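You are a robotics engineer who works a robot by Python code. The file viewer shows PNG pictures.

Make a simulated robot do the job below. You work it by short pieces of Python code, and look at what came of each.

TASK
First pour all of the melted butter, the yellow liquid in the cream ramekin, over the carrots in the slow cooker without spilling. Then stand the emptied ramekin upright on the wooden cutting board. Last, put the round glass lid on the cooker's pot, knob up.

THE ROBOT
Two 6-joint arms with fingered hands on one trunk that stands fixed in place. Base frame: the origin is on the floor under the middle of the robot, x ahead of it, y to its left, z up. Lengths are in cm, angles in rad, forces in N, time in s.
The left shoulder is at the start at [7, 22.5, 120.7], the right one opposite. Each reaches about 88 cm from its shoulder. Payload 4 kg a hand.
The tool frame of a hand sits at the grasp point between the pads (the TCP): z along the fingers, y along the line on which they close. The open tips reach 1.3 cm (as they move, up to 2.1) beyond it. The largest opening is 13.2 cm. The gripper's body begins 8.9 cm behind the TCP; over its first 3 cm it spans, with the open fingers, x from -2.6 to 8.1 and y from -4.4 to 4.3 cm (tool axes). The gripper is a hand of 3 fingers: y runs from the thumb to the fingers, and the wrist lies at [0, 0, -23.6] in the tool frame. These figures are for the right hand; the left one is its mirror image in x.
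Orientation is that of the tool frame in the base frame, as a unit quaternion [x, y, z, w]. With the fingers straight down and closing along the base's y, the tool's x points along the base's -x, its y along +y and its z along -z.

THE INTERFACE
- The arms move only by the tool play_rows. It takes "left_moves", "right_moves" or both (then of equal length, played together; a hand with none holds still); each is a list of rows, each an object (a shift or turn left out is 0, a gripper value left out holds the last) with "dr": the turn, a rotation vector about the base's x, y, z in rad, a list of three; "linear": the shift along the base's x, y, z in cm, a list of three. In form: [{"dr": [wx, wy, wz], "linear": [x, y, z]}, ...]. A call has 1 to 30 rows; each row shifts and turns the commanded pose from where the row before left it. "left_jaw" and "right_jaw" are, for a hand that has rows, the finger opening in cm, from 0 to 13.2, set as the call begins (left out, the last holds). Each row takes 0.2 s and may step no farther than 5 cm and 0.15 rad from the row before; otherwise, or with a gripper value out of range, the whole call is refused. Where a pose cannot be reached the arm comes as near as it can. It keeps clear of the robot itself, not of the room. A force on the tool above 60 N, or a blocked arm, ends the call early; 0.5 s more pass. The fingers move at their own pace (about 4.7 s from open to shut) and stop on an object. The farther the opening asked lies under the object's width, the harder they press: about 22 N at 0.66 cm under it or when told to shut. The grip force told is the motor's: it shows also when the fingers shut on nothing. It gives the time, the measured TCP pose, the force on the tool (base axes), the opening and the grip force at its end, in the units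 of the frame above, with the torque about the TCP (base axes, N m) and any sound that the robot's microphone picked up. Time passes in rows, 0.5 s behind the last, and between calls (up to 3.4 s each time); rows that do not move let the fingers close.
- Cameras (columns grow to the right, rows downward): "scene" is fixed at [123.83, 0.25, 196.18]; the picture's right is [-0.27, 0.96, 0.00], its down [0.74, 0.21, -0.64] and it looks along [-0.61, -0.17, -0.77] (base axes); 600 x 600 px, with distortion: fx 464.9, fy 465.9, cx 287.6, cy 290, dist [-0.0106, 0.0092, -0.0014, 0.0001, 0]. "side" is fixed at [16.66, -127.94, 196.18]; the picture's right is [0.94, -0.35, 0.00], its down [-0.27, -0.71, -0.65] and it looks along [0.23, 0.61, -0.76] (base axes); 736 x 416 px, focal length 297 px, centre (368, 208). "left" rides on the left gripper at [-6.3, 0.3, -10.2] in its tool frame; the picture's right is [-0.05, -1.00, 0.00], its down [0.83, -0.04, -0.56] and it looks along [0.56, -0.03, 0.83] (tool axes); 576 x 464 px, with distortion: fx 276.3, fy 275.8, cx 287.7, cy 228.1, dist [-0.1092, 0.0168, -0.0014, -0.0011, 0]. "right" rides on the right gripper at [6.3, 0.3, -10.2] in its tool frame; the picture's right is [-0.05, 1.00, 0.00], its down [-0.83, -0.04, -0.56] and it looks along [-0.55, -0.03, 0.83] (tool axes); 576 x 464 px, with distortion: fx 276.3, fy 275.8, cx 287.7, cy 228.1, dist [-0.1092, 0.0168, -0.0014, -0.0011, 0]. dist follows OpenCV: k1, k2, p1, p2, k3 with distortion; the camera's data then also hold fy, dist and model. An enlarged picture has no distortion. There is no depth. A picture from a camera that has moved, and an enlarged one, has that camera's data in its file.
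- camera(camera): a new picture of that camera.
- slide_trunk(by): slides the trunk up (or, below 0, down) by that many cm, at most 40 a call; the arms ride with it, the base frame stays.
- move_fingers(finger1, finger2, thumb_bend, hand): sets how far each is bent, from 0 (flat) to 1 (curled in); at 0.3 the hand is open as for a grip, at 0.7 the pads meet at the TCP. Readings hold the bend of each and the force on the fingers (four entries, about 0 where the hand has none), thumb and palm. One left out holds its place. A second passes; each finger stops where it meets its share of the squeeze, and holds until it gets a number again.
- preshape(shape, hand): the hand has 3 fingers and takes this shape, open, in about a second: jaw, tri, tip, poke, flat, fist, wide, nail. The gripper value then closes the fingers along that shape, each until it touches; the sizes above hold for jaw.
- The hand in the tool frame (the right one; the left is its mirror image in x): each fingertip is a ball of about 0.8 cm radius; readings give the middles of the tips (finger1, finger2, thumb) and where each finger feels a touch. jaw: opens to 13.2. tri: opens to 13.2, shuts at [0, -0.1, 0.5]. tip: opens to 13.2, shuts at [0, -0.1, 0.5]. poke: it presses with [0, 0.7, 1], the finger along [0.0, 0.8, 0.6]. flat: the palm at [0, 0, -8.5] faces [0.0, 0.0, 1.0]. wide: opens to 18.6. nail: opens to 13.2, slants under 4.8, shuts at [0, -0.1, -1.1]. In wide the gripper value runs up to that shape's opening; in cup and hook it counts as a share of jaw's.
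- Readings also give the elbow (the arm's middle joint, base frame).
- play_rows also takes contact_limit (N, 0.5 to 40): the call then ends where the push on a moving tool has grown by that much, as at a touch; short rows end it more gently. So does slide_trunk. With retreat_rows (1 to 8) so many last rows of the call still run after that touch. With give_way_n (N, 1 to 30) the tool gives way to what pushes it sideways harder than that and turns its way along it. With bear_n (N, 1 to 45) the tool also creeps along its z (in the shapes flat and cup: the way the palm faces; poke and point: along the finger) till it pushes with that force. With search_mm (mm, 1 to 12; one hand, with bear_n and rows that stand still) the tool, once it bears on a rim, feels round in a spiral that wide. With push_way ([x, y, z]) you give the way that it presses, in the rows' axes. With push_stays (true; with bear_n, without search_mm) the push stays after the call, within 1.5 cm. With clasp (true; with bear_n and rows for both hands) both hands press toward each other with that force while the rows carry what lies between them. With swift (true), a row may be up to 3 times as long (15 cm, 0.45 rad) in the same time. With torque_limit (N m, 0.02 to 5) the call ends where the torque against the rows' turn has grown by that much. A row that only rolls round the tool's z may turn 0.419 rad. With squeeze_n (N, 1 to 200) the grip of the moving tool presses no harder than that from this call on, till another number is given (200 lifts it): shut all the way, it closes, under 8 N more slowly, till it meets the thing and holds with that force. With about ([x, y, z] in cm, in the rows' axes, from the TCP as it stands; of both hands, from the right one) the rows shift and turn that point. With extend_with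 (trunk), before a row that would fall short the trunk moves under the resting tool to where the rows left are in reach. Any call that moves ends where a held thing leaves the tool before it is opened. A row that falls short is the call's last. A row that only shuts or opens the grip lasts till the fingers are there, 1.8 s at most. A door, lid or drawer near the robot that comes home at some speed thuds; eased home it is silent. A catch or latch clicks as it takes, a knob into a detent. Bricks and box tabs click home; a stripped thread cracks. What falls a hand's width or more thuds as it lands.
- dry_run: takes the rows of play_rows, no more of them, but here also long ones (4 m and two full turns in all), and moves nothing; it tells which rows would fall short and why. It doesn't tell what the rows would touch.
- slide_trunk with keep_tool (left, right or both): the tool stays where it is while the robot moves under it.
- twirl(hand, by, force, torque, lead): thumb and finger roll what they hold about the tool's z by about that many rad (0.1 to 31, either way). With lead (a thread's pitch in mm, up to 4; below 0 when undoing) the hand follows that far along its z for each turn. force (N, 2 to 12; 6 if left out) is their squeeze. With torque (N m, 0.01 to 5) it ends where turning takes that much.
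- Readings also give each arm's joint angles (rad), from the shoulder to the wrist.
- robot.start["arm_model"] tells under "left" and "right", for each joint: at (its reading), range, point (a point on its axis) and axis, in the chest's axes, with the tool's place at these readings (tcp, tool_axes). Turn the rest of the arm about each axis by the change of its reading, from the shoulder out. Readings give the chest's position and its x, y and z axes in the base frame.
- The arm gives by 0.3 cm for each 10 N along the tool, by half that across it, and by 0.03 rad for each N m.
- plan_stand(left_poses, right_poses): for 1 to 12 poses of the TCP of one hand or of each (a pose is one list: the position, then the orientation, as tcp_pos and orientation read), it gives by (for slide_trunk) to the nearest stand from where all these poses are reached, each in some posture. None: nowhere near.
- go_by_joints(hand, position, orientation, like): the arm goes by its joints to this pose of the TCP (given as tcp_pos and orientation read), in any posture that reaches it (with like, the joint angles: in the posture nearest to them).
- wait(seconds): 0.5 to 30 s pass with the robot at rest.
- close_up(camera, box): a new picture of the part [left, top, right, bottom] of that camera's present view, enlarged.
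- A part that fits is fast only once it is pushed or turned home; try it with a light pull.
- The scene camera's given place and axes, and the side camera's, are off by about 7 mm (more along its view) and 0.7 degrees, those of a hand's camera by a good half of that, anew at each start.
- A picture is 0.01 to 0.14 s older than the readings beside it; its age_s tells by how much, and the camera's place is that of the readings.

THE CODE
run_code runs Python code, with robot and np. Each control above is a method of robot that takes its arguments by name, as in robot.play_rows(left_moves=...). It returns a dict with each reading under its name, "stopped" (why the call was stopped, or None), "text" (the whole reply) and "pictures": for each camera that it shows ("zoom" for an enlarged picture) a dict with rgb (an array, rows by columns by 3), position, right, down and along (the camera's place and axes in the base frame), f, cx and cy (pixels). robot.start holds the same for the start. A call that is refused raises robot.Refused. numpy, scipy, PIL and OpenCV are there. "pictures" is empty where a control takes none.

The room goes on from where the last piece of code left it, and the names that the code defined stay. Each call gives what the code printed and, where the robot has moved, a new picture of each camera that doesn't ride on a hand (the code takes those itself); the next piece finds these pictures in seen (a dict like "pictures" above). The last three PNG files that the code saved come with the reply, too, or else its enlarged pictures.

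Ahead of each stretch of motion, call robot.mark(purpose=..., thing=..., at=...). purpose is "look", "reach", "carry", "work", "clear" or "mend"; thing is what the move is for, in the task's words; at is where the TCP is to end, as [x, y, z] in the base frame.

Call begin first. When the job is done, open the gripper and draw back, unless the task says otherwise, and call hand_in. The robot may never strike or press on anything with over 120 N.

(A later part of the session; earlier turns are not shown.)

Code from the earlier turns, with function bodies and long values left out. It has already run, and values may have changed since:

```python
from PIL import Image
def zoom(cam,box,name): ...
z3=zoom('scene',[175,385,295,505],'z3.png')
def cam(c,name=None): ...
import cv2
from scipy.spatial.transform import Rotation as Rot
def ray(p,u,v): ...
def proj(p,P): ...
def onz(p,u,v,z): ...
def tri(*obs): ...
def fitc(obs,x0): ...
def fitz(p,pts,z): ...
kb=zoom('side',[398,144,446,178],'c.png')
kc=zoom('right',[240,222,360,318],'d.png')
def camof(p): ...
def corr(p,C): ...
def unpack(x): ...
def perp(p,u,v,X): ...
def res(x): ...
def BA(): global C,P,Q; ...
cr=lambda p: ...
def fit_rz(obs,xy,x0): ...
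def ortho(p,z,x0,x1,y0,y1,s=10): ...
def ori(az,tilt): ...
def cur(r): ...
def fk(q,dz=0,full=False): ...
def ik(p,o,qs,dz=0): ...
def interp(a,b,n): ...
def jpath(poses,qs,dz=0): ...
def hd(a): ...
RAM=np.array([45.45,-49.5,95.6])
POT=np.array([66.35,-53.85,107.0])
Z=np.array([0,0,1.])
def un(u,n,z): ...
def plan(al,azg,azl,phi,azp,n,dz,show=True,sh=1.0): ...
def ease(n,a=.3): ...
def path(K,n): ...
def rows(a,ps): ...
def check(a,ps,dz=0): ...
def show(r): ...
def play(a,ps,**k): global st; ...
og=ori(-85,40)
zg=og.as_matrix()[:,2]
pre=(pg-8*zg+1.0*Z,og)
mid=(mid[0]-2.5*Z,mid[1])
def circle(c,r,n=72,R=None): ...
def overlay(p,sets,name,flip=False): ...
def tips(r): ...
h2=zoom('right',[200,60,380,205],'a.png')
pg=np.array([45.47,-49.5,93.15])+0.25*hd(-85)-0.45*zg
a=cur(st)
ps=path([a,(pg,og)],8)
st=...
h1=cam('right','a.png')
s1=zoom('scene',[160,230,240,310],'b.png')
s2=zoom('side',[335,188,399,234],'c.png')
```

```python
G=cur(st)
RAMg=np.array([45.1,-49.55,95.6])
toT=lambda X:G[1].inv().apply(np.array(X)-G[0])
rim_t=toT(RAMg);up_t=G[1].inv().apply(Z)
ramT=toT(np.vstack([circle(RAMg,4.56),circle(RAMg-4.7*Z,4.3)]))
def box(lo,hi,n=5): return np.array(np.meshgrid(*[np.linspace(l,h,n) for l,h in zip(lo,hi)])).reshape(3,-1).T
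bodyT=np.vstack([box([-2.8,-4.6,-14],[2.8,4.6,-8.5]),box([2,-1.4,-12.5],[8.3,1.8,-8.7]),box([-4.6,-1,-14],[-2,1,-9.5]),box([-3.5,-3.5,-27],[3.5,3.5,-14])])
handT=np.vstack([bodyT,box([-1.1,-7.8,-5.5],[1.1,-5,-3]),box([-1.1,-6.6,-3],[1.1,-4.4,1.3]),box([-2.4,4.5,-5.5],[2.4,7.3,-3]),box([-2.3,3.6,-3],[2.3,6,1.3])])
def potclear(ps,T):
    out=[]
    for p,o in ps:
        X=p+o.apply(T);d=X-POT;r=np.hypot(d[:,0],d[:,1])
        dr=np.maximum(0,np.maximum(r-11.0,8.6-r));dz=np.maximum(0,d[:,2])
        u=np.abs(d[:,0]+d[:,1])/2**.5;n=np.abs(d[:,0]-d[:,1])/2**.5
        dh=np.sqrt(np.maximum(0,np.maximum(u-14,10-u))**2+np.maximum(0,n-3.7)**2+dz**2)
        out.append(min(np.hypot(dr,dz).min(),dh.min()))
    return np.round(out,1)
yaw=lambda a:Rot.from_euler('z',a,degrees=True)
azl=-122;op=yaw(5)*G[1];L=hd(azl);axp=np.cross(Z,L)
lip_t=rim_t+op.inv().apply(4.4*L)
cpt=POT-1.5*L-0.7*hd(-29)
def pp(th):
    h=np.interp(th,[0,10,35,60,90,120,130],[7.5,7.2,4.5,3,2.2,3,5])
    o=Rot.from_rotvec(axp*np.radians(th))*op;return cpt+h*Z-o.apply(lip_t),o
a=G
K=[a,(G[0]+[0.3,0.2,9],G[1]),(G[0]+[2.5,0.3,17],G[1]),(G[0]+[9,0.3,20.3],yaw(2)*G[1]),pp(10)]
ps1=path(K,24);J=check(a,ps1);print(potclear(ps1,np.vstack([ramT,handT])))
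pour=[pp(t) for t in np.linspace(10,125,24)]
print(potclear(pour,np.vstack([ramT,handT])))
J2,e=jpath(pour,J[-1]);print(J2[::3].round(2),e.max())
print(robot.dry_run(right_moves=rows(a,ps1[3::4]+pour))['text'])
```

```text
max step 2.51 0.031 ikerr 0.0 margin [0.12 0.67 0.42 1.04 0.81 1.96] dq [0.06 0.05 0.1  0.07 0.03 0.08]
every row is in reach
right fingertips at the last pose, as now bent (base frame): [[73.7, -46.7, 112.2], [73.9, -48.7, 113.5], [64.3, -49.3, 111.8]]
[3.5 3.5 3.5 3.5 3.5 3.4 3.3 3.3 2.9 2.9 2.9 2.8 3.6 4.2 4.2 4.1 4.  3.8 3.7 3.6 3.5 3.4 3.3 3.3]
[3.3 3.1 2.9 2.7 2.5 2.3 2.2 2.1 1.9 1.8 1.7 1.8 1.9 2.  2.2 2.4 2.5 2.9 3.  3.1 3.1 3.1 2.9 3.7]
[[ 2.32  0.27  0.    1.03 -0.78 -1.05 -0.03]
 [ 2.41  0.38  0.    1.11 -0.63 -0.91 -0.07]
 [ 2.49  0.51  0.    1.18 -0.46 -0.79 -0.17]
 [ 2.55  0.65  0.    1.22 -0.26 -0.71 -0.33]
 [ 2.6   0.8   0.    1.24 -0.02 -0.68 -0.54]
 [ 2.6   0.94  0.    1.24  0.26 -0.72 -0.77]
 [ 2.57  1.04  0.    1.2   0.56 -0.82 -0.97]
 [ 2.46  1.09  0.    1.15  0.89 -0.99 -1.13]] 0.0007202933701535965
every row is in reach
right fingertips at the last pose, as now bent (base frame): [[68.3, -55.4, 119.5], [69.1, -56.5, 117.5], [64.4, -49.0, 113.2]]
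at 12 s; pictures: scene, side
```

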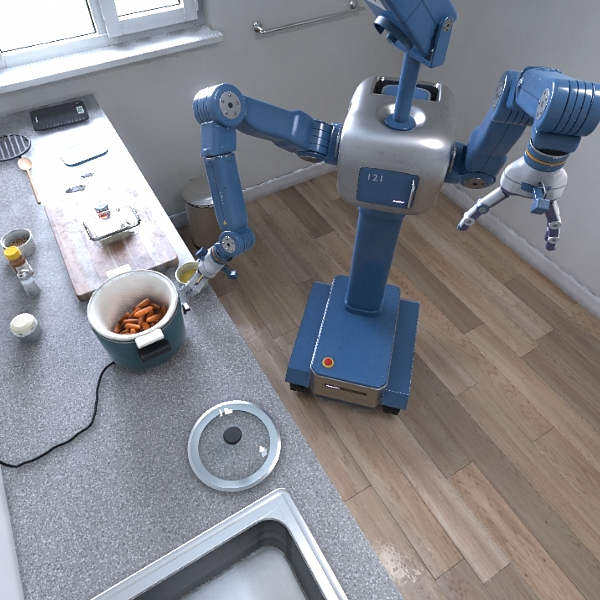

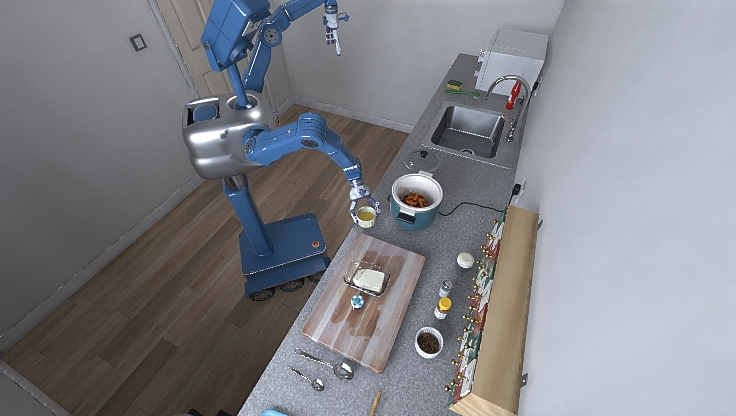

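```python
robot.mark(purpose='carry',thing='cream ramekin with melted butter',at=[float(x) for x in ps1[-1][0]])
play(a,ps1)
def held(T): 
    p,o=cur(st);return p+o.apply(T)
h1=cam('right');overlay(h1,[(held(ramT),(255,0,0)),(circle(POT,10.26),(0,255,0))],'a.png',True)
s1=zoom('scene',[75,225,215,365],'b.png');overlay(s1,[(held(ramT[:72]),(255,0,0))],'b.png')
s2=zoom('side',[370,150,470,220],'c.png');overlay(s2,[(held(ramT[:72]),(255,0,0))],'c.png')
```

```text
stopped: None
t: 17.8
right_tcp_pos: [69.37, -48.18, 112.8]
right_orientation: [0.633, 0.719, -0.142, 0.25]
right_contact_force: [1.0, 0.1, -1.6]
right_wrist_torque: [0.01, -0.01, -0.01]
right_finger_gap: 7.57
right_grip_force: 16.2
right_shape: jaw
right_bend: [0.48, 0.48, 0.45]
right_finger forces: [8.3, 9.6, 0.1, 0.0, 17.9, 0.0]
right_fingertips: [[1.13, 4.38, 0.49], [-1.22, 4.39, 0.51], [-0.04, -5.23, 0.37]]
right_touch: [[1.16, 3.92, 0.51], [-1.12, 3.76, 0.37], [-0.01, -4.58, 0.29]]
right_joint angles: [2.327, 0.265, 0.0, 1.028, -0.78, -1.059, -0.028]
right_elbow: [31.52, -30.76, 139.96]
right joints allow a turn about the tool's z of: [2.967, -2.793]
trunk travel left (down, up): [-74.0, 10.0]
chest position: [2.34, -0.04, 120.66]
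chest axes: [[0.9998, 0.0, -0.0196], [0.0, 1.0, 0.0003], [0.0196, -0.0003, 0.9998]]
err [-0.017  0.041  0.038] [-0.006  0.006 -0.001]
b.png (600, 600, 3) {'position': array([123.83,   0.25, 196.18]), 'right': array([-0.269,  0.963,  0.   ]), 'down': array([ 0.742,  0.207, -0.638]), 'along': array([-0.614, -0.171, -0.77 ]), 'f': 1983.8, 'cx': 909.6, 'cy': 277.9, 'age_s': 0.082}
c.png (416, 736, 3) {'position': array([  16.66, -127.94,  196.18]), 'right': array([ 0.936, -0.351,  0.   ]), 'down': array([-0.267, -0.713, -0.648]), 'along': array([ 0.228,  0.607, -0.761]), 'f': 1763.7, 'cx': 59.0, 'cy': 344.7, 'age_s': 0.081}
at 18 s; pictures: scene, side, a.png, b.png, c.png
```

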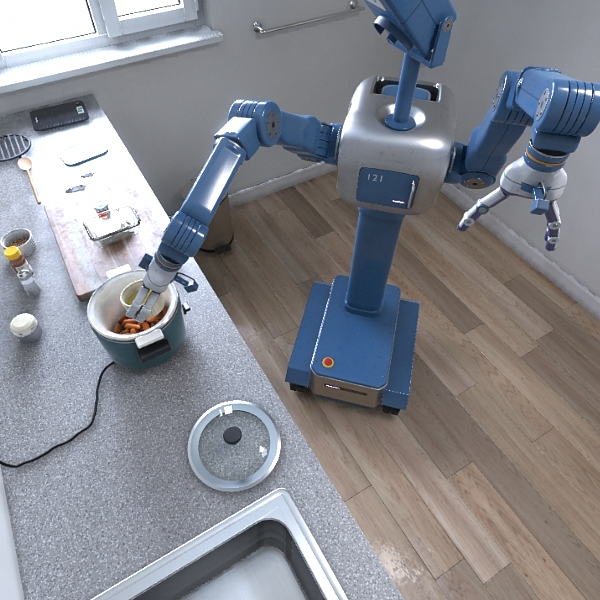

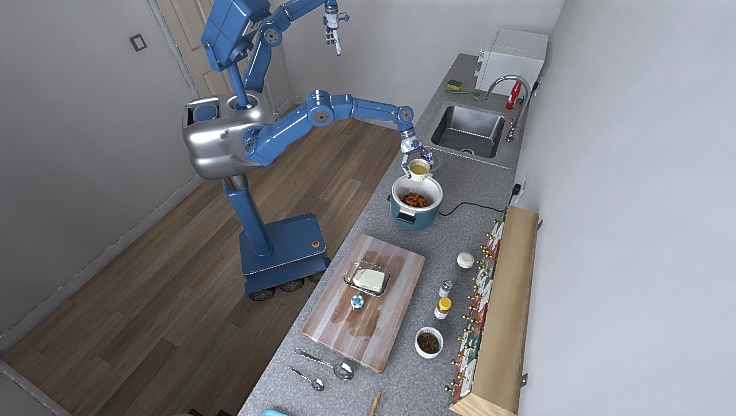

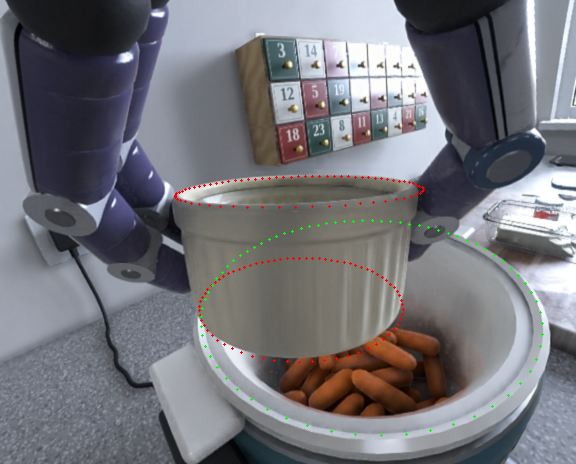

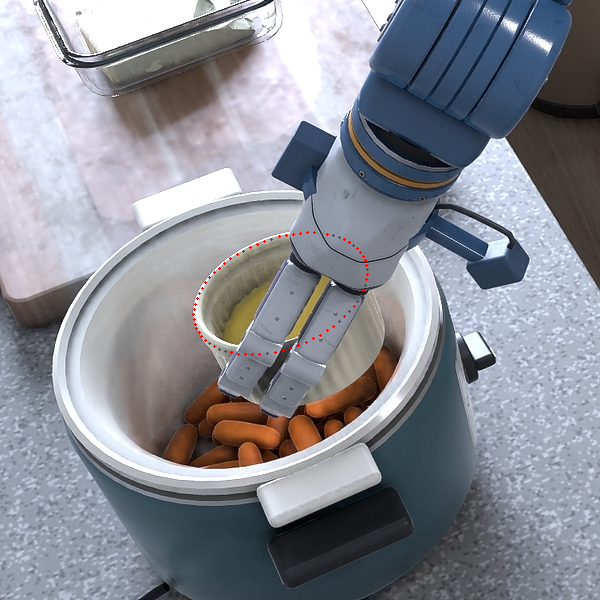

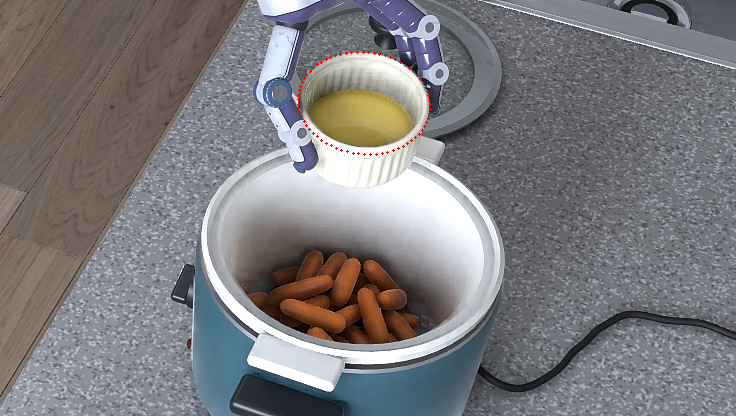

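```python
robot.mark(purpose='work',thing='pour melted butter over the carrots',at=[float(x) for x in pp(120)[0]])
th=np.interp(np.arange(1,25),[0,1,6,24],[10,12,31,68])
play(pp(10),[pp(t) for t in th])
m1=cam('right');m2=robot.close_up(camera='side',box=[370,150,470,220])['pictures']['zoom']
if st['stopped'] is None:
    th=np.interp(np.arange(1,17),[0,6,15,16],[68,85,118,120])
    play(pp(68),[pp(t) for t in th]+[pp(120)]*10)
h1=cam('right')
s2=zoom('side',[370,150,470,220],'c.png')
Image.fromarray(np.hstack([m1['rgb'][::-1,::-1],h1['rgb'][::-1,::-1]])).save('a.png')
Image.fromarray(np.vstack([m2['rgb'],s2['rgb']])).save('c.png')
s1=zoom('scene',[75,225,215,365],'b.png')
```

```text
stopped: None
t: 23.0
right_tcp_pos: [68.91, -49.25, 113.31]
right_orientation: [0.692, 0.623, 0.334, 0.144]
right_contact_force: [-0.4, -0.2, -1.5]
right_wrist_torque: [0.0, 0.0, -0.02]
right_finger_gap: 7.56
right_grip_force: 15.7
right_shape: jaw
right_bend: [0.48, 0.48, 0.45]
right_finger forces: [8.2, 9.1, 0.0, 0.0, 18.2, 0.0]
right_fingertips: [[1.13, 4.38, 0.49], [-1.22, 4.39, 0.51], [-0.04, -5.23, 0.37]]
right_touch: [[1.05, 3.93, 0.49], [-1.14, 3.86, 0.51], [-0.13, -4.66, 0.36]]
right_joint angles: [2.595, 0.778, 0.0, 1.244, -0.061, -0.686, -0.504]
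right_elbow: [21.27, -45.47, 138.98]
right joints allow a turn about the tool's z of: [3.491, -2.443]
trunk travel left (down, up): [-74.0, 10.0]
chest position: [2.33, -0.04, 120.66]
chest axes: [[0.9998, 0.0, -0.0195], [0.0, 1.0, 0.0003], [0.0195, -0.0003, 0.9998]]
err [ 0.103 -0.101  0.114] [-0.008  0.004  0.002]
stopped: None
t: 29.8
right_tcp_pos: [66.7, -52.72, 114.94]
right_orientation: [0.596, 0.403, 0.695, 0.016]
right_contact_force: [0.0, -0.1, -2.4]
right_mean force: [-0.12, 0.04, -1.74]
right_wrist_torque: [0.0, -0.03, 0.0]
right_finger_gap: 7.6
right_grip_force: 15.6
right_shape: jaw
right_bend: [0.48, 0.48, 0.45]
right_finger forces: [8.8, 8.8, 0.1, 0.0, 18.2, 0.0]
right_fingertips: [[1.13, 4.38, 0.49], [-1.22, 4.39, 0.51], [-0.04, -5.23, 0.37]]
right_touch: [[1.13, 3.9, 0.5], [-1.07, 3.92, 0.53], [-0.08, -4.64, 0.31]]
right_joint angles: [2.403, 1.091, 0.0, 1.133, 1.002, -1.072, -1.175]
right_elbow: [19.5, -50.9, 129.55]
right joints allow a turn about the tool's z of: [4.189, -1.745]
trunk travel left (down, up): [-74.0, 10.0]
chest position: [2.32, -0.04, 120.66]
chest axes: [[0.9998, 0.0, -0.0194], [0.0, 1.0, 0.0003], [0.0194, -0.0003, 0.9998]]
err [ 0.096 -0.046 -0.174] [-0.006 -0.002  0.004]
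c.png (416, 736, 3) {'position': array([  16.66, -127.94,  196.18]), 'right': array([ 0.936, -0.351,  0.   ]), 'down': array([-0.267, -0.713, -0.648]), 'along': array([ 0.228,  0.607, -0.761]), 'f': 1763.7, 'cx': 59.0, 'cy': 344.7, 'age_s': 0.063}
b.png (600, 600, 3) {'position': array([123.83,   0.25, 196.18]), 'right': array([-0.269,  0.963,  0.   ]), 'down': array([ 0.742,  0.207, -0.638]), 'along': array([-0.614, -0.171, -0.77 ]), 'f': 1983.8, 'cx': 909.6, 'cy': 277.9, 'age_s': 0.073}
at 32 s; pictures: scene, side, a.png, c.png, b.png
```

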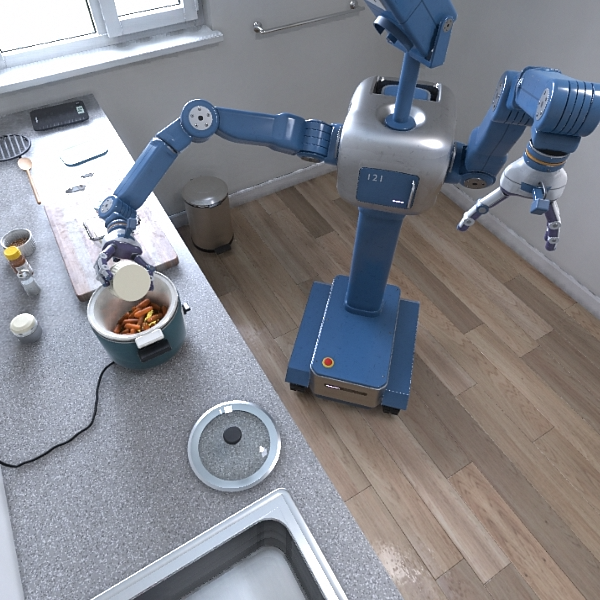

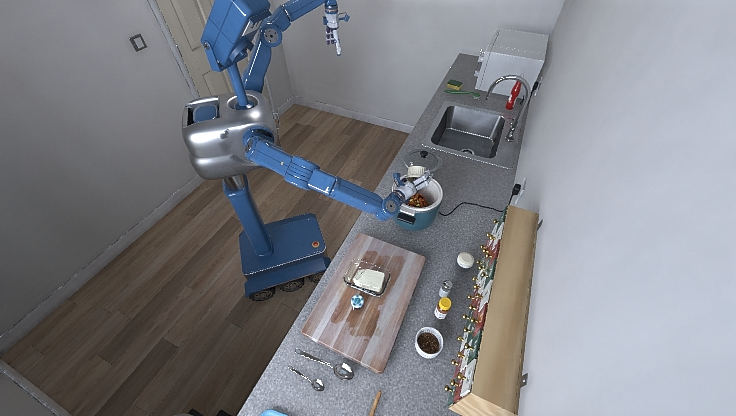

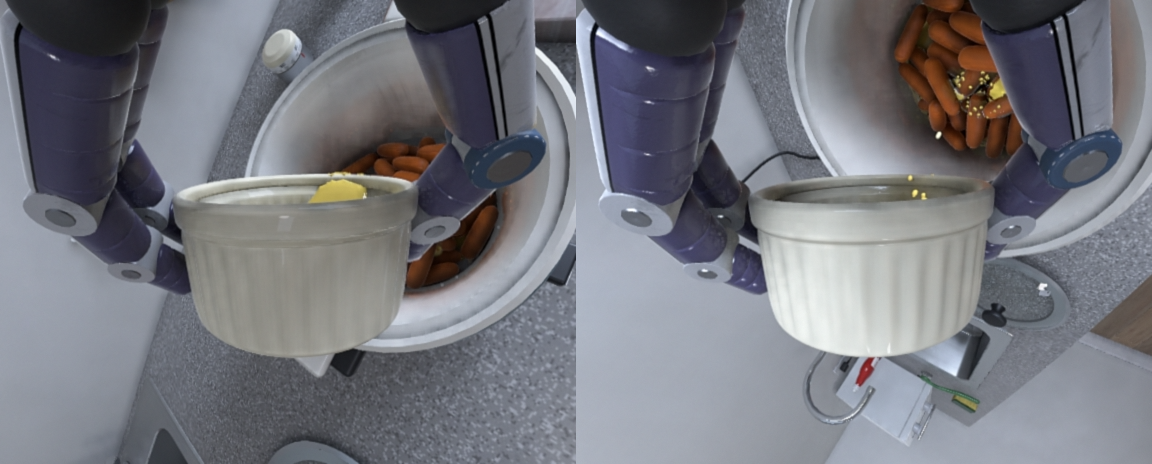

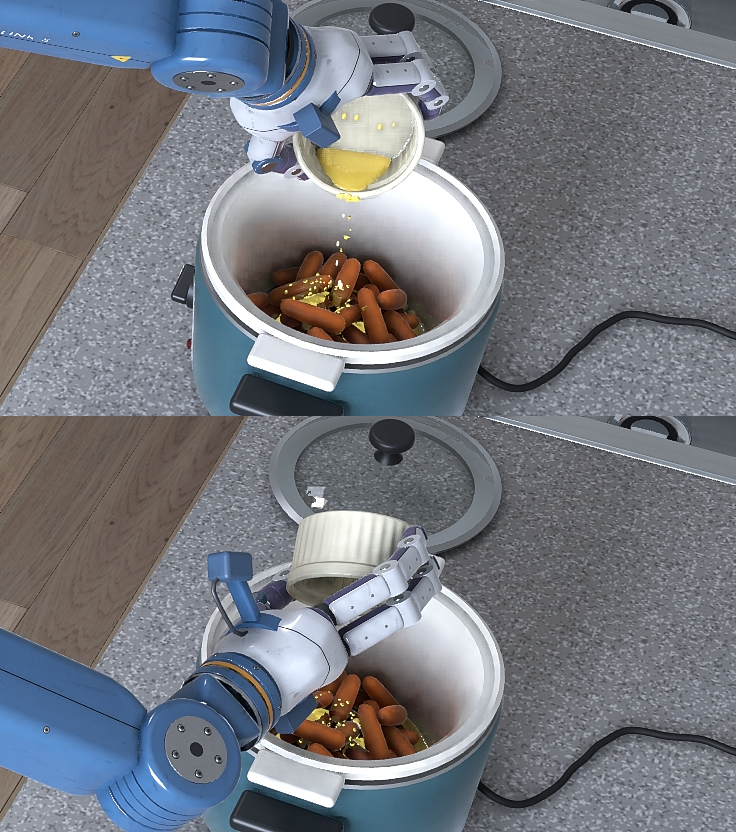

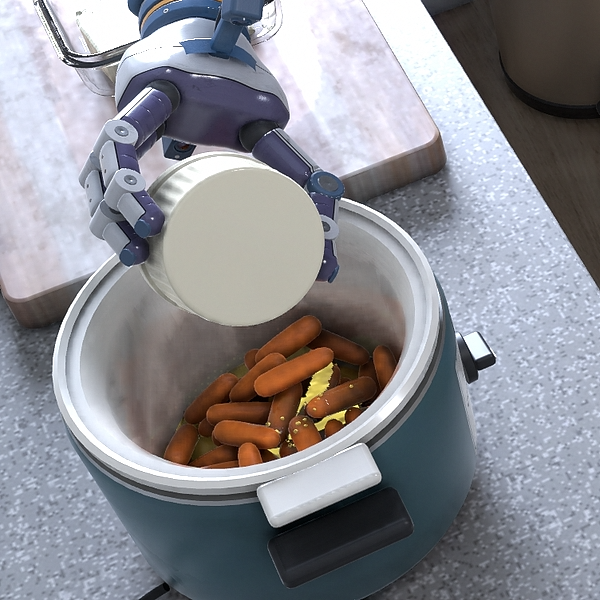

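```python
d1=robot.close_up(camera='right',box=[130,230,330,400])['pictures']['zoom']
st=robot.wait(seconds=3);print(st['t'],st['right_mean force'])
d2=robot.close_up(camera='right',box=[130,230,330,400])['pictures']['zoom']
Image.fromarray(np.hstack([d1['rgb'][::-1,::-1],d2['rgb'][::-1,::-1]])).save('a.png')
kd=zoom('right',[75,120,190,212],'b.png')
ke=zoom('right',[135,128,183,168],'c.png')
```

```text
35.3 [0.05, 0.06, -2.1]
b.png (461, 576, 3) {'position': array([ 56.39, -55.28, 120.65]), 'right': array([ 0.472, -0.7  ,  0.536]), 'down': array([-0.245, -0.688, -0.683]), 'along': array([ 0.847,  0.191, -0.496]), 'f': 1206.3, 'cx': 1007.7, 'cy': 522.1, 'age_s': 0.049}
c.png (461, 576, 3) {'position': array([ 56.39, -55.28, 120.65]), 'right': array([ 0.472, -0.7  ,  0.536]), 'down': array([-0.245, -0.688, -0.683]), 'along': array([ 0.847,  0.191, -0.496]), 'f': 2919.6, 'cx': 1696.9, 'cy': 1108.8, 'age_s': 0.049}
at 35 s; pictures: scene, side, a.png, b.png, c.png
```

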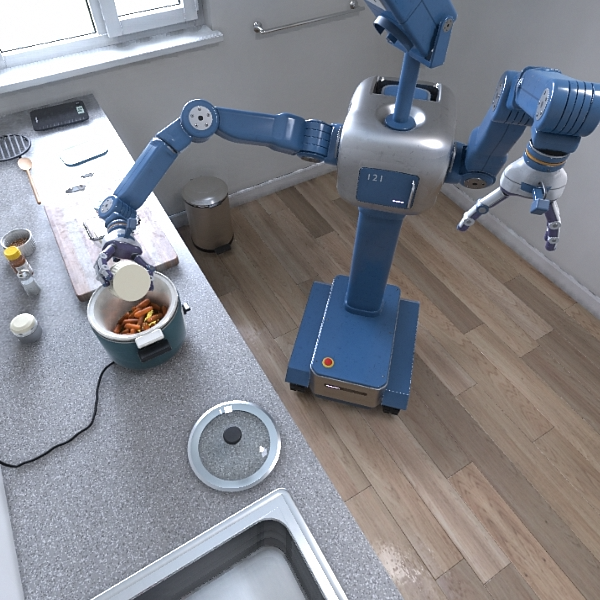

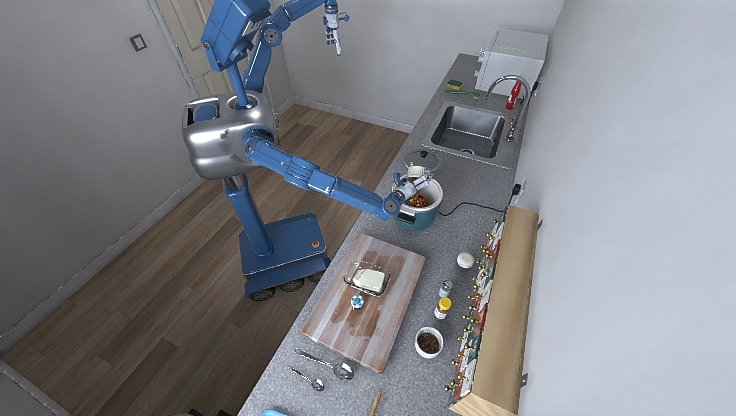

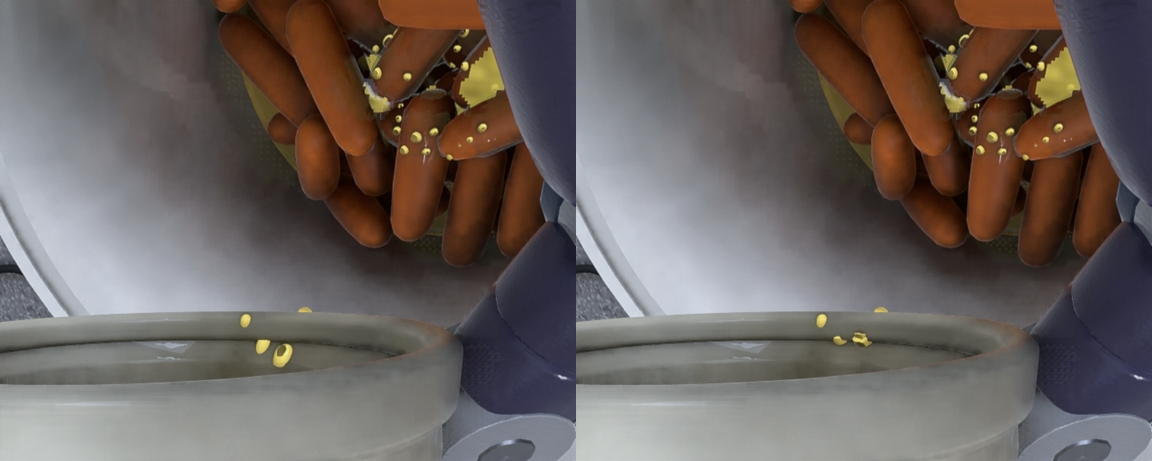

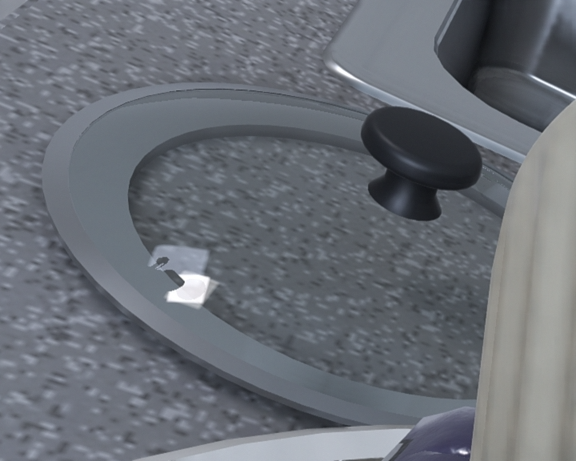

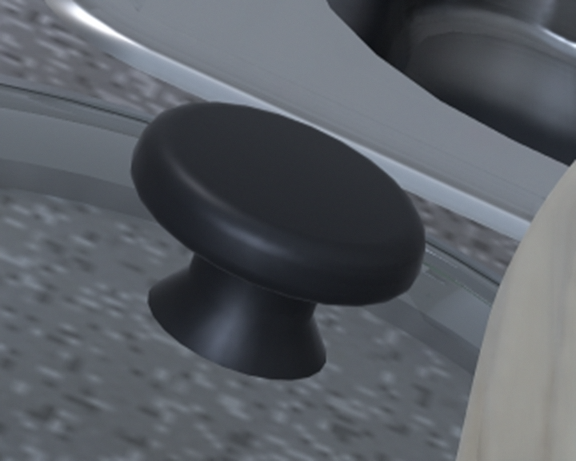

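```python
def pb(th):
    p,o=pp(th);w=(120-th)/95
    return p+w*(2.5*L+0.6*Z),o
ps=[pb(120-95*s) for s in ease(16,.22)]
J=check(pp(120),ps);print(potclear(ps,np.vstack([ramT,handT])))
robot.mark(purpose='carry',thing='emptied ramekin',at=[float(x) for x in un(-19.2,84,96.4)])
play(pp(120),ps)
s2=zoom('side',[390,155,454,200],'c.png')
h1=cam('right');overlay(h1,[(held(ramT),(255,0,0)),(circle(POT,10.26),(0,255,0))],'a.png',True)
a=cur(st)
for n_,yw in ((82,-10),(84,-10),(85,-5),(86,-5),(86,0)):
    ob=yaw(yw)*G[1];pbd=un(-19.2,n_,95.6+3.1)-ob.apply(rim_t)
    m=interp(a,(pbd,ob),2)[0][1]
    K=[a,(np.array([58.,-60,113.3]),interp(a,(pbd,ob),5)[3][1]),(np.array([pbd[0]+2.5,pbd[1]+2.5,111.5]),ob),(pbd+[0,0,8],ob),(pbd+1.2*Z,ob)]
    ps=path(K,22);print(n_,yw,pbd);J=check(a,ps);print(potclear(ps,np.vstack([ramT,handT])))
```

```text
max step 0.56 0.129 ikerr 0.0 margin [0.34 0.83 1.1  1.86 0.94 1.83] dq [0.06 0.07 0.02 0.17 0.08 0.11]
every row is in reach
right fingertips at the last pose, as now bent (base frame): [[72.5, -48.7, 113.5], [72.6, -50.9, 114.3], [63.3, -50.9, 111.2]]
[3.  3.1 3.2 3.2 3.1 2.9 2.8 2.7 2.7 2.8 3.  3.3 3.5 3.9 4.  4. ]
stopped: None
t: 38.7
right_tcp_pos: [68.28, -50.06, 113.13]
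right_orientation: [0.665, 0.711, -0.015, 0.226]
right_contact_force: [0.3, -0.3, -1.5]
right_wrist_torque: [0.01, 0.01, -0.01]
right_finger_gap: 7.64
right_grip_force: 15.9
right_shape: jaw
right_bend: [0.48, 0.48, 0.45]
right_finger forces: [9.2, 9.3, 0.0, 0.0, 18.7, 0.1]
right_fingertips: [[1.13, 4.38, 0.49], [-1.22, 4.39, 0.51], [-0.04, -5.23, 0.37]]
right_touch: [[1.2, 3.84, 0.48], [-1.14, 3.82, 0.46], [0.0, -4.64, 0.34]]
right_joint angles: [2.457, 0.426, 0.0, 1.138, -0.674, -0.923, -0.093]
right_elbow: [28.0, -35.86, 141.76]
right joints allow a turn about the tool's z of: [3.142, -2.793]
trunk travel left (down, up): [-74.0, 10.0]
chest position: [2.32, -0.03, 120.66]
chest axes: [[0.9998, 0.0, -0.0194], [0.0, 1.0, 0.0002], [0.0194, -0.0002, 0.9998]]
err [0.11  0.108 0.066] [-0.     0.005  0.001]
c.png (416, 736, 3) {'position': array([  16.66, -127.94,  196.18]), 'right': array([ 0.936, -0.351,  0.   ]), 'down': array([-0.267, -0.713, -0.648]), 'along': array([ 0.228,  0.607, -0.761]), 'f': 2743.6, 'cx': -131.2, 'cy': 490.0, 'age_s': 0.098}
82 -10 [ 44.748 -71.64   96.43 ]
max step 3.11 0.076 ikerr 0.0 margin [0.09 0.82 0.98 0.94 0.61 2.63] dq [0.06 0.1  0.05 0.11 0.05 0.05]
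every row is in reach
right fingertips at the last pose, as now bent (base frame): [[49.1, -71.5, 96.4], [48.9, -73.3, 98.0], [39.3, -71.5, 97.2]]
[4.1 4.2 4.1 3.7 3.6 3.1 3.3 3.5 3.7 3.7 3.4 3.8 5.3 5.9 5.6 5.1 5.  4.1 3.7 3.5 3.5 3.5]
84 -10 [ 46.162 -73.054  96.43 ]
max step 3.11 0.076 ikerr 0.0 margin [0.2  0.82 1.08 1.06 0.7  2.66] dq [0.06 0.08 0.03 0.09 0.05 0.05]
every row is in reach
right fingertips at the last pose, as now bent (base frame): [[50.5, -73.0, 96.4], [50.3, -74.8, 98.0], [40.8, -72.9, 97.2]]
[4.1 4.2 4.  3.7 3.6 3.1 3.3 3.5 3.7 3.7 3.4 3.8 5.3 5.9 5.  4.6 4.7 3.7 2.8 2.4 2.4 2.4]
85 -5 [ 46.875 -73.731  96.43 ]
max step 3.12 0.071 ikerr 0.0 margin [0.17 0.82 1.08 1.01 0.74 2.74] dq [0.06 0.08 0.03 0.09 0.04 0.04]
every row is in reach
right fingertips at the last pose, as now bent (base frame): [[51.2, -73.2, 96.4], [51.2, -75.1, 98.0], [41.5, -74.0, 97.2]]
[4.1 4.2 4.  3.6 3.5 3.1 3.3 3.5 3.7 3.7 3.4 3.6 5.  5.8 5.2 5.  4.9 3.9 3.1 2.8 2.7 2.7]
86 -5 [ 47.582 -74.438  96.43 ]
max step 3.13 0.071 ikerr 0.0 margin [0.23 0.82 1.09 1.07 0.78 2.76] dq [0.06 0.07 0.03 0.09 0.04 0.04]
every row is in reach
right fingertips at the last pose, as now bent (base frame): [[51.9, -73.9, 96.4], [51.9, -75.8, 98.0], [42.2, -74.8, 97.2]]
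[4.1 4.1 3.9 3.6 3.5 3.1 3.3 3.5 3.7 3.7 3.4 3.6 5.1 5.8 4.7 4.4 4.4 3.9 3.  2.7 2.7 2.7]
86 0 [ 47.585 -74.408  96.43 ]
max step 3.13 0.067 ikerr 0.0 margin [0.14 0.83 1.08 0.97 0.78 2.83] dq [0.06 0.08 0.04 0.1  0.04 0.04]
every row is in reach
right fingertips at the last pose, as now bent (base frame): [[51.8, -73.5, 96.4], [52.0, -75.3, 98.0], [42.2, -75.2, 97.2]]
[4.1 4.2 4.  3.6 3.5 3.1 3.3 3.5 3.7 3.7 3.4 3.4 4.7 5.7 5.2 4.9 4.8 4.2 3.5 3.2 3.2 3.2]
at 39 s; pictures: scene, side, c.png, a.png
```

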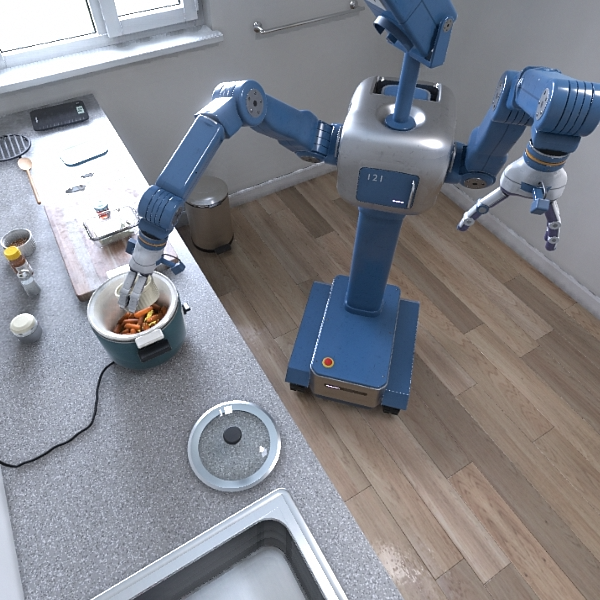

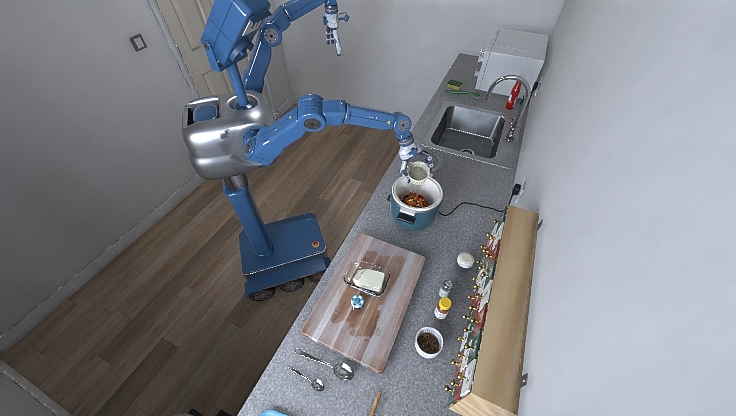

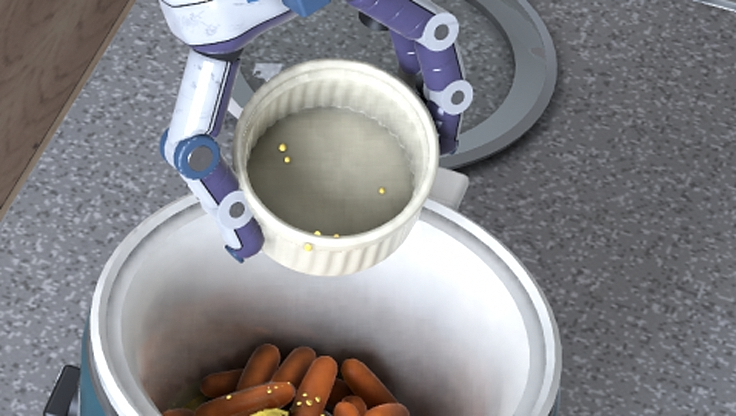

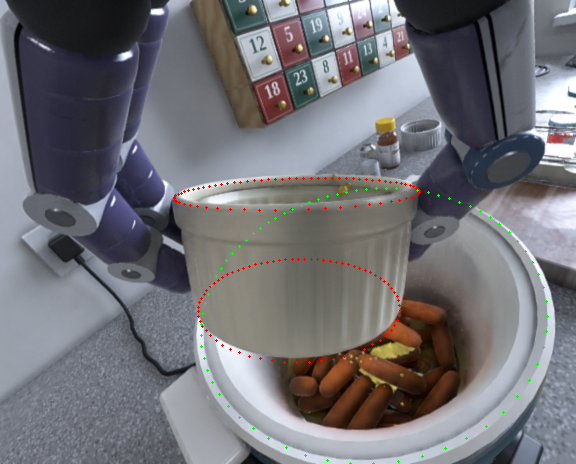

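```python
ob=yaw(-5)*G[1];pbd=un(-19.2,85,95.6+3.1)-ob.apply(rim_t)
K=[a,(np.array([58.,-60,113.3]),interp(a,(pbd,ob),5)[3][1]),(np.array([pbd[0]+2.5,pbd[1]+2.5,111.5]),ob),(pbd+[0,0,8],ob),(pbd+1.0*Z,ob)]
ps=path(K,22)
robot.mark(purpose='carry',thing='emptied ramekin to the wooden cutting board',at=[float(x) for x in pbd])
play(a,ps)
if st['stopped'] is None:
    a=cur(st);play(a,interp(a,(pbd-0.6*Z,ob),8),contact_limit=3)
h1=cam('right');overlay(h1,[(held(ramT),(255,0,0))],'a.png',True)
s1=zoom('scene',[55,175,195,315],'b.png')
s2=zoom('side',[340,215,440,300],'c.png')
```

```text
stopped: None
t: 43.5
right_tcp_pos: [46.85, -73.82, 97.29]
right_orientation: [0.665, 0.663, -0.245, 0.242]
right_contact_force: [-0.6, -0.1, -1.9]
right_wrist_torque: [-0.03, 0.03, -0.02]
right_finger_gap: 7.64
right_grip_force: 16.2
right_shape: jaw
right_bend: [0.48, 0.48, 0.45]
right_finger forces: [9.5, 9.6, 0.0, 0.0, 18.8, 0.0]
right_fingertips: [[1.13, 4.38, 0.49], [-1.22, 4.39, 0.51], [-0.04, -5.23, 0.37]]
right_touch: [[1.11, 3.89, 0.47], [-1.14, 3.81, 0.48], [0.01, -4.62, 0.21]]
right_joint angles: [2.566, 1.134, 0.0, 1.428, -1.861, -1.087, 0.264]
right_elbow: [16.83, -51.8, 130.49]
right joints allow a turn about the tool's z of: [2.618, -3.142]
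trunk travel left (down, up): [-74.0, 10.0]
chest position: [2.3, -0.05, 120.66]
chest axes: [[0.9998, 0.0, -0.0192], [0.0, 1.0, 0.0004], [0.0192, -0.0004, 0.9998]]
err [-0.025 -0.089 -0.14 ] [-0.003  0.007  0.002]
stopped: stopped in row 8 (right hand): the force on the tool changed by as much as was asked; the commanded pose now lies on the row's line, as far along as the tool got
t: 45.7
right_tcp_pos: [46.63, -73.86, 96.32]
right_orientation: [0.668, 0.66, -0.242, 0.243]
right_contact_force: [-0.4, -0.7, -0.6]
right_wrist_torque: [0.03, -0.08, -0.02]
right_finger_gap: 7.64
right_grip_force: 16.1
right_shape: jaw
right_bend: [0.48, 0.48, 0.45]
right_finger forces: [9.2, 9.4, 0.1, 0.0, 18.9, 0.1]
right_fingertips: [[1.13, 4.38, 0.49], [-1.22, 4.39, 0.51], [-0.04, -5.23, 0.37]]
right_touch: [[1.22, 3.84, 0.52], [-1.17, 3.86, 0.49], [0.05, -4.61, 0.34]]
right_joint angles: [2.536, 1.133, 0.0, 1.428, -1.866, -1.065, 0.293]
right_elbow: [17.47, -51.63, 130.21]
right joints allow a turn about the tool's z of: [2.618, -3.316]
trunk travel left (down, up): [-74.0, 10.0]
chest position: [2.27, -0.04, 120.68]
chest axes: [[0.9998, 0.0, -0.0189], [0.0, 1.0, 0.0], [0.0189, 0.0, 0.9998]]
stopped in row 8 (right hand): the force on the tool changed by as much as was asked; the commanded pose now lies on the row's line, as far along as the tool got
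err [-0.245 -0.129  0.49 ] [-0.001 -0.002 -0.004]
b.png (600, 600, 3) {'position': array([123.83,   0.25, 196.18]), 'right': array([-0.269,  0.963,  0.   ]), 'down': array([ 0.742,  0.207, -0.638]), 'along': array([-0.614, -0.171, -0.77 ]), 'f': 1985.0, 'cx': 995.5, 'cy': 491.1, 'age_s': 0.096}
c.png (416, 736, 3) {'position': array([  16.66, -127.94,  196.18]), 'right': array([ 0.936, -0.351,  0.   ]), 'down': array([-0.267, -0.713, -0.648]), 'along': array([ 0.228,  0.607, -0.761]), 'f': 1452.5, 'cx': 260.3, 'cy': -34.3, 'age_s': 0.095}
at 46 s; pictures: scene, side, a.png, b.png, c.png
```

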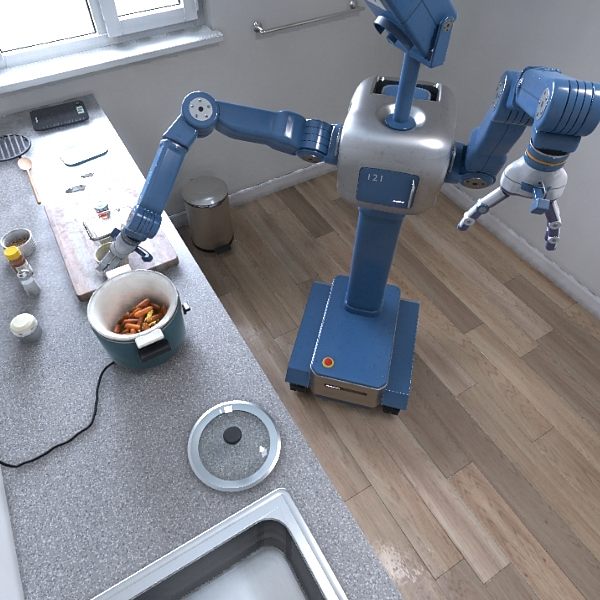

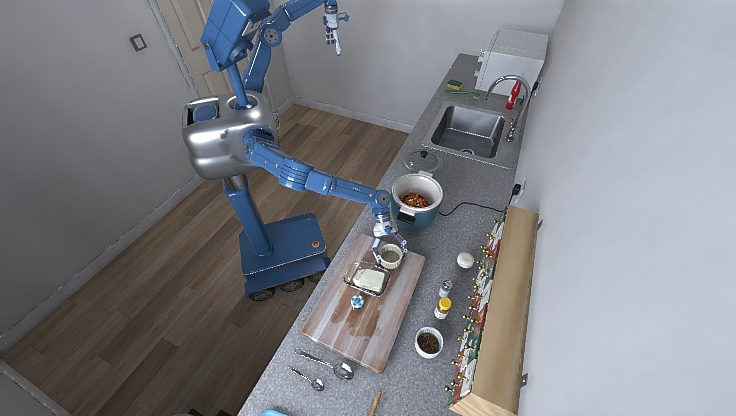

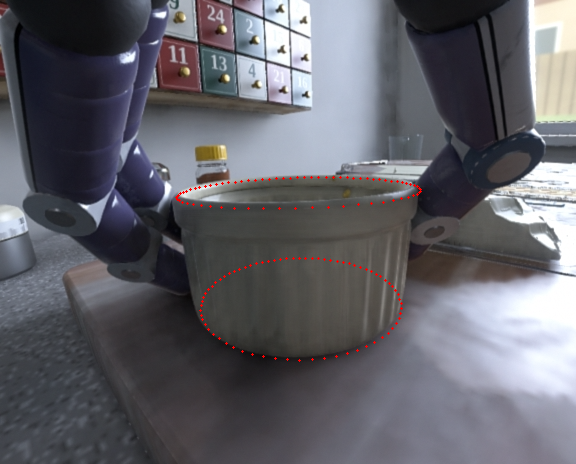

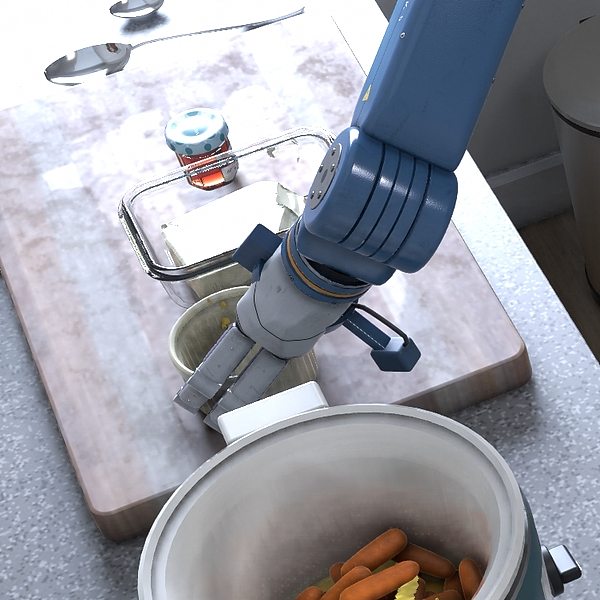

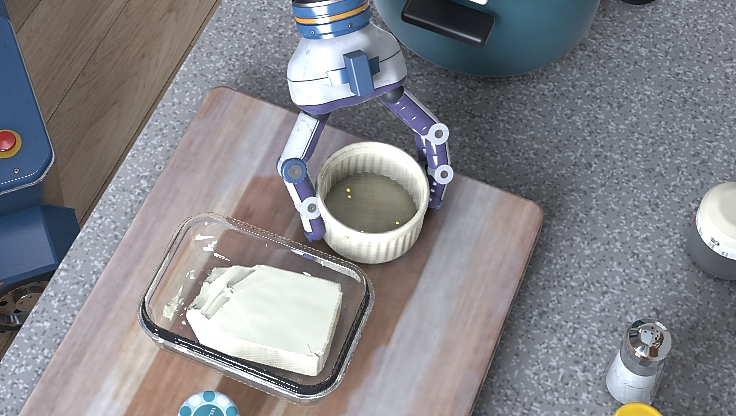

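```python
print('knob',tri((cr(z3),287,246),(cr(kb),393,106),(cr(kc),284,339),(cr(ke),290,176)))
KX=np.array([87.88,-21.9])
def knobpts(c,dz=0):
    return [(circle([*c,97.15+dz],1.75,48),(255,0,0)),(circle([*c,96.4+dz],2.0,48),(0,255,0)),(circle([*c,94.5+dz],1.3,36),(255,255,0))]
overlay(ke,knobpts(KX),'a.png')
a=cur(st)
for t in (43,44,45,46,47,48):
    ol=ori(0,t);zl=ol.as_matrix()[:,2]
    pl_=np.array([KX[0]+0.55,KX[1],96.25])-0.45*zl
    K=[a,(a[0]+[0,1,16],a[1]),(pl_+[-6,0,12],ol),(pl_,ol)]
    print(t,robot.dry_run(right_moves=rows(a,K[1:]))['text'],ik(pl_,ol,[1.7,0,0,.8,0,-.5,-1.57]))
```

```text
knob (array([ 87.82, -21.86,  97.11]), [np.float64(0.07), np.float64(0.13), np.float64(0.15), np.float64(0.24)])
43 right hand would fall short: row 3 (row 3: the arm is stretched; short by 2.0 cm and 0.0 rad; no clear posture reaches the last pose from here; with extend_with the robot looks for a place from which the rows are in reach)
right fingertips at the last pose, as now bent (base frame): [[87.7, -17.4, 95.4], [89.4, -17.4, 97.1], [88.6, -27.1, 96.3]] (array([ 1.759, -0.009,  0.   ,  0.557, -0.012, -0.433, -1.552]), np.float64(0.000766016163701362))
44 right hand would fall short: row 3 (row 3: the arm is stretched; short by 1.2 cm and 0.0 rad; no clear posture reaches the last pose from here; with extend_with the robot looks for a place from which the rows are in reach)
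right fingertips at the last pose, as now bent (base frame): [[87.7, -17.4, 95.4], [89.4, -17.4, 97.1], [88.6, -27.1, 96.3]] (array([ 1.775, -0.009,  0.   ,  0.6  , -0.013, -0.389, -1.551]), np.float64(0.0007660161636997929))
45 right hand would fall short: row 3 (row 3: the arm is stretched; short by 0.8 cm and 0.0 rad; the last pose is in reach with the trunk moved by -5.0 cm; with extend_with the robot looks for a place from which the rows are in reach)
right fingertips at the last pose, as now bent (base frame): [[87.7, -17.4, 95.4], [89.4, -17.4, 97.1], [88.6, -27.1, 96.3]] (array([ 1.789, -0.009,  0.   ,  0.638, -0.015, -0.347, -1.549]), np.float64(0.0007660161636960273))
46 right hand would fall short: row 3 (row 3: the arm is stretched; short by 0.3 cm and 0.0 rad; the last pose is in reach with the trunk moved by -5.0 cm; with extend_with the robot looks for a place from which the rows are in reach)
right fingertips at the last pose, as now bent (base frame): [[87.7, -17.4, 95.4], [89.4, -17.4, 97.1], [88.6, -27.1, 96.3]] (array([ 1.801, -0.01 ,  0.   ,  0.673, -0.017, -0.307, -1.546]), np.float64(0.000766016163700226))
47 every row is in reach
right fingertips at the last pose, as now bent (base frame): [[87.8, -17.4, 95.4], [89.4, -17.4, 97.1], [88.6, -27.1, 96.3]] (array([ 1.811, -0.01 ,  0.   ,  0.704, -0.02 , -0.268, -1.543]), np.float64(0.0007660161637028744))
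48 every row is in reach
right fingertips at the last pose, as now bent (base frame): [[87.8, -17.4, 95.4], [89.4, -17.4, 97.1], [88.6, -27.1, 96.3]] (array([ 1.82 , -0.01 ,  0.   ,  0.733, -0.024, -0.231, -1.539]), np.float64(0.0007660161637018048))
at 46 s; pictures: scene, side, a.png
```

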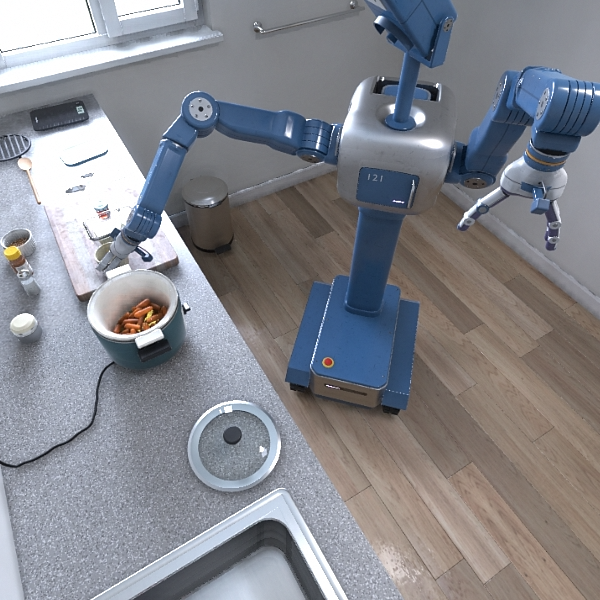

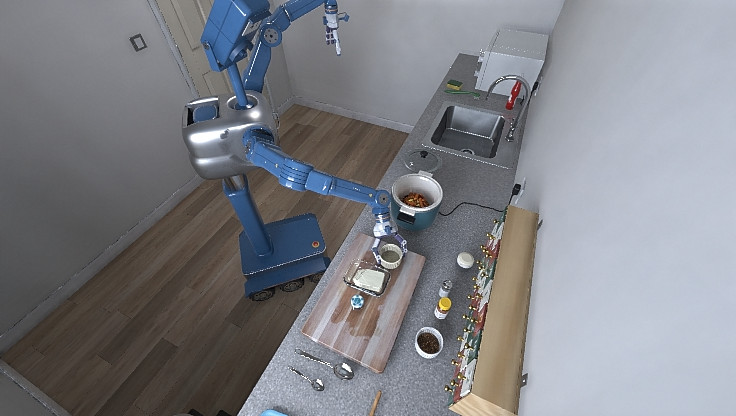

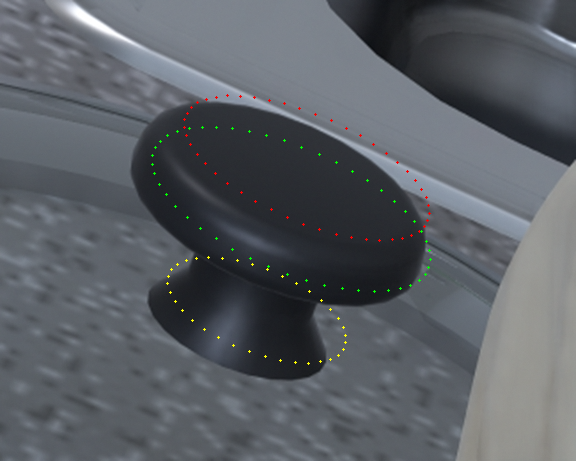

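```python
KX=np.array([87.8,-21.85])
ol=ori(0,47);zl=ol.as_matrix()[:,2]
pl_=np.array([KX[0]+0.55,KX[1],96.25])-0.45*zl
a=cur(st)
up=(a[0]+[0.5,0.5,14.5],a[1])
psu=path([a,(a[0]+[0,0.2,6],a[1]),up],9)
openT=np.vstack([bodyT,box([-1.1,-8.2,-5.5],[1.1,-5,1.3]),box([-2.4,5,-5.5],[2.4,8,1.3])])
J=check(a,psu);print(potclear(psu,openT))
prel=(pl_+[-3.2,0,5.5],ori(0,44))
psr=path([up,(np.array([57,-63,114.]),ori(-70,40)),(np.array([76,-38,113.]),ori(-25,41)),(np.array([83,-24.5,108.]),ori(-4,43)),prel],24)
J2,e=jpath(psr,J[-1]);print(J2[::2].round(2),e.max());print(potclear(psr,openT))
rw=rows(up,psr);print(max(np.linalg.norm(r['linear']) for r in rw),max(np.linalg.norm(r['dr']) for r in rw))
print(robot.dry_run(right_moves=rows(a,psu[2::3]+psr+[(pl_,ol)]))['text'])
```

```text
max step 2.2 0.0 ikerr 0.0 margin [0.11 1.4  1.07 0.99 0.7  2.71] dq [0.07 0.03 0.02 0.03 0.05 0.04]
every row is in reach
right fingertips at the last pose, as now bent (base frame): [[51.7, -72.7, 109.7], [51.7, -74.5, 111.3], [42.0, -73.5, 110.5]]
[3.  3.  3.7 4.5 4.4 5.  6.  6.6 6.8]
[[ 2.85  1.07  0.    1.4  -1.75 -1.3   0.04]
 [ 2.84  1.02  0.    1.42 -1.71 -1.27  0.03]
 [ 2.8   0.9   0.    1.45 -1.61 -1.18 -0.02]
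 [ 2.74  0.75  0.    1.48 -1.48 -1.04 -0.09]
 [ 2.67  0.6   0.    1.49 -1.34 -0.87 -0.18]
 [ 2.6   0.45  0.    1.46 -1.18 -0.71 -0.32]
 [ 2.52  0.32  0.    1.39 -0.97 -0.58 -0.52]
 [ 2.44  0.21  0.    1.3  -0.71 -0.49 -0.8 ]
 [ 2.34  0.1   0.    1.21 -0.4  -0.41 -1.12]
 [ 2.22  0.02  0.    1.09 -0.15 -0.36 -1.4 ]
 [ 2.11 -0.    0.    1.02 -0.05 -0.31 -1.51]
 [ 2.06 -0.01  0.    0.99 -0.01 -0.28 -1.55]] 0.0007660161637031626
[ 6.7  6.1  5.   3.5  3.5  4.2  4.5  5.3  5.2  4.6  4.2  4.1  4.2  4.5  4.3  3.8  5.6  8.5 10.5 11.5 12.2 12.8 13.  13.1]
4.271215298822141 0.1011553993002531
every row is in reach
right fingertips at the last pose, as now bent (base frame): [[87.6, -17.3, 95.4], [89.3, -17.3, 97.1], [88.5, -27.0, 96.3]]
at 46 s; pictures: scene, side
```

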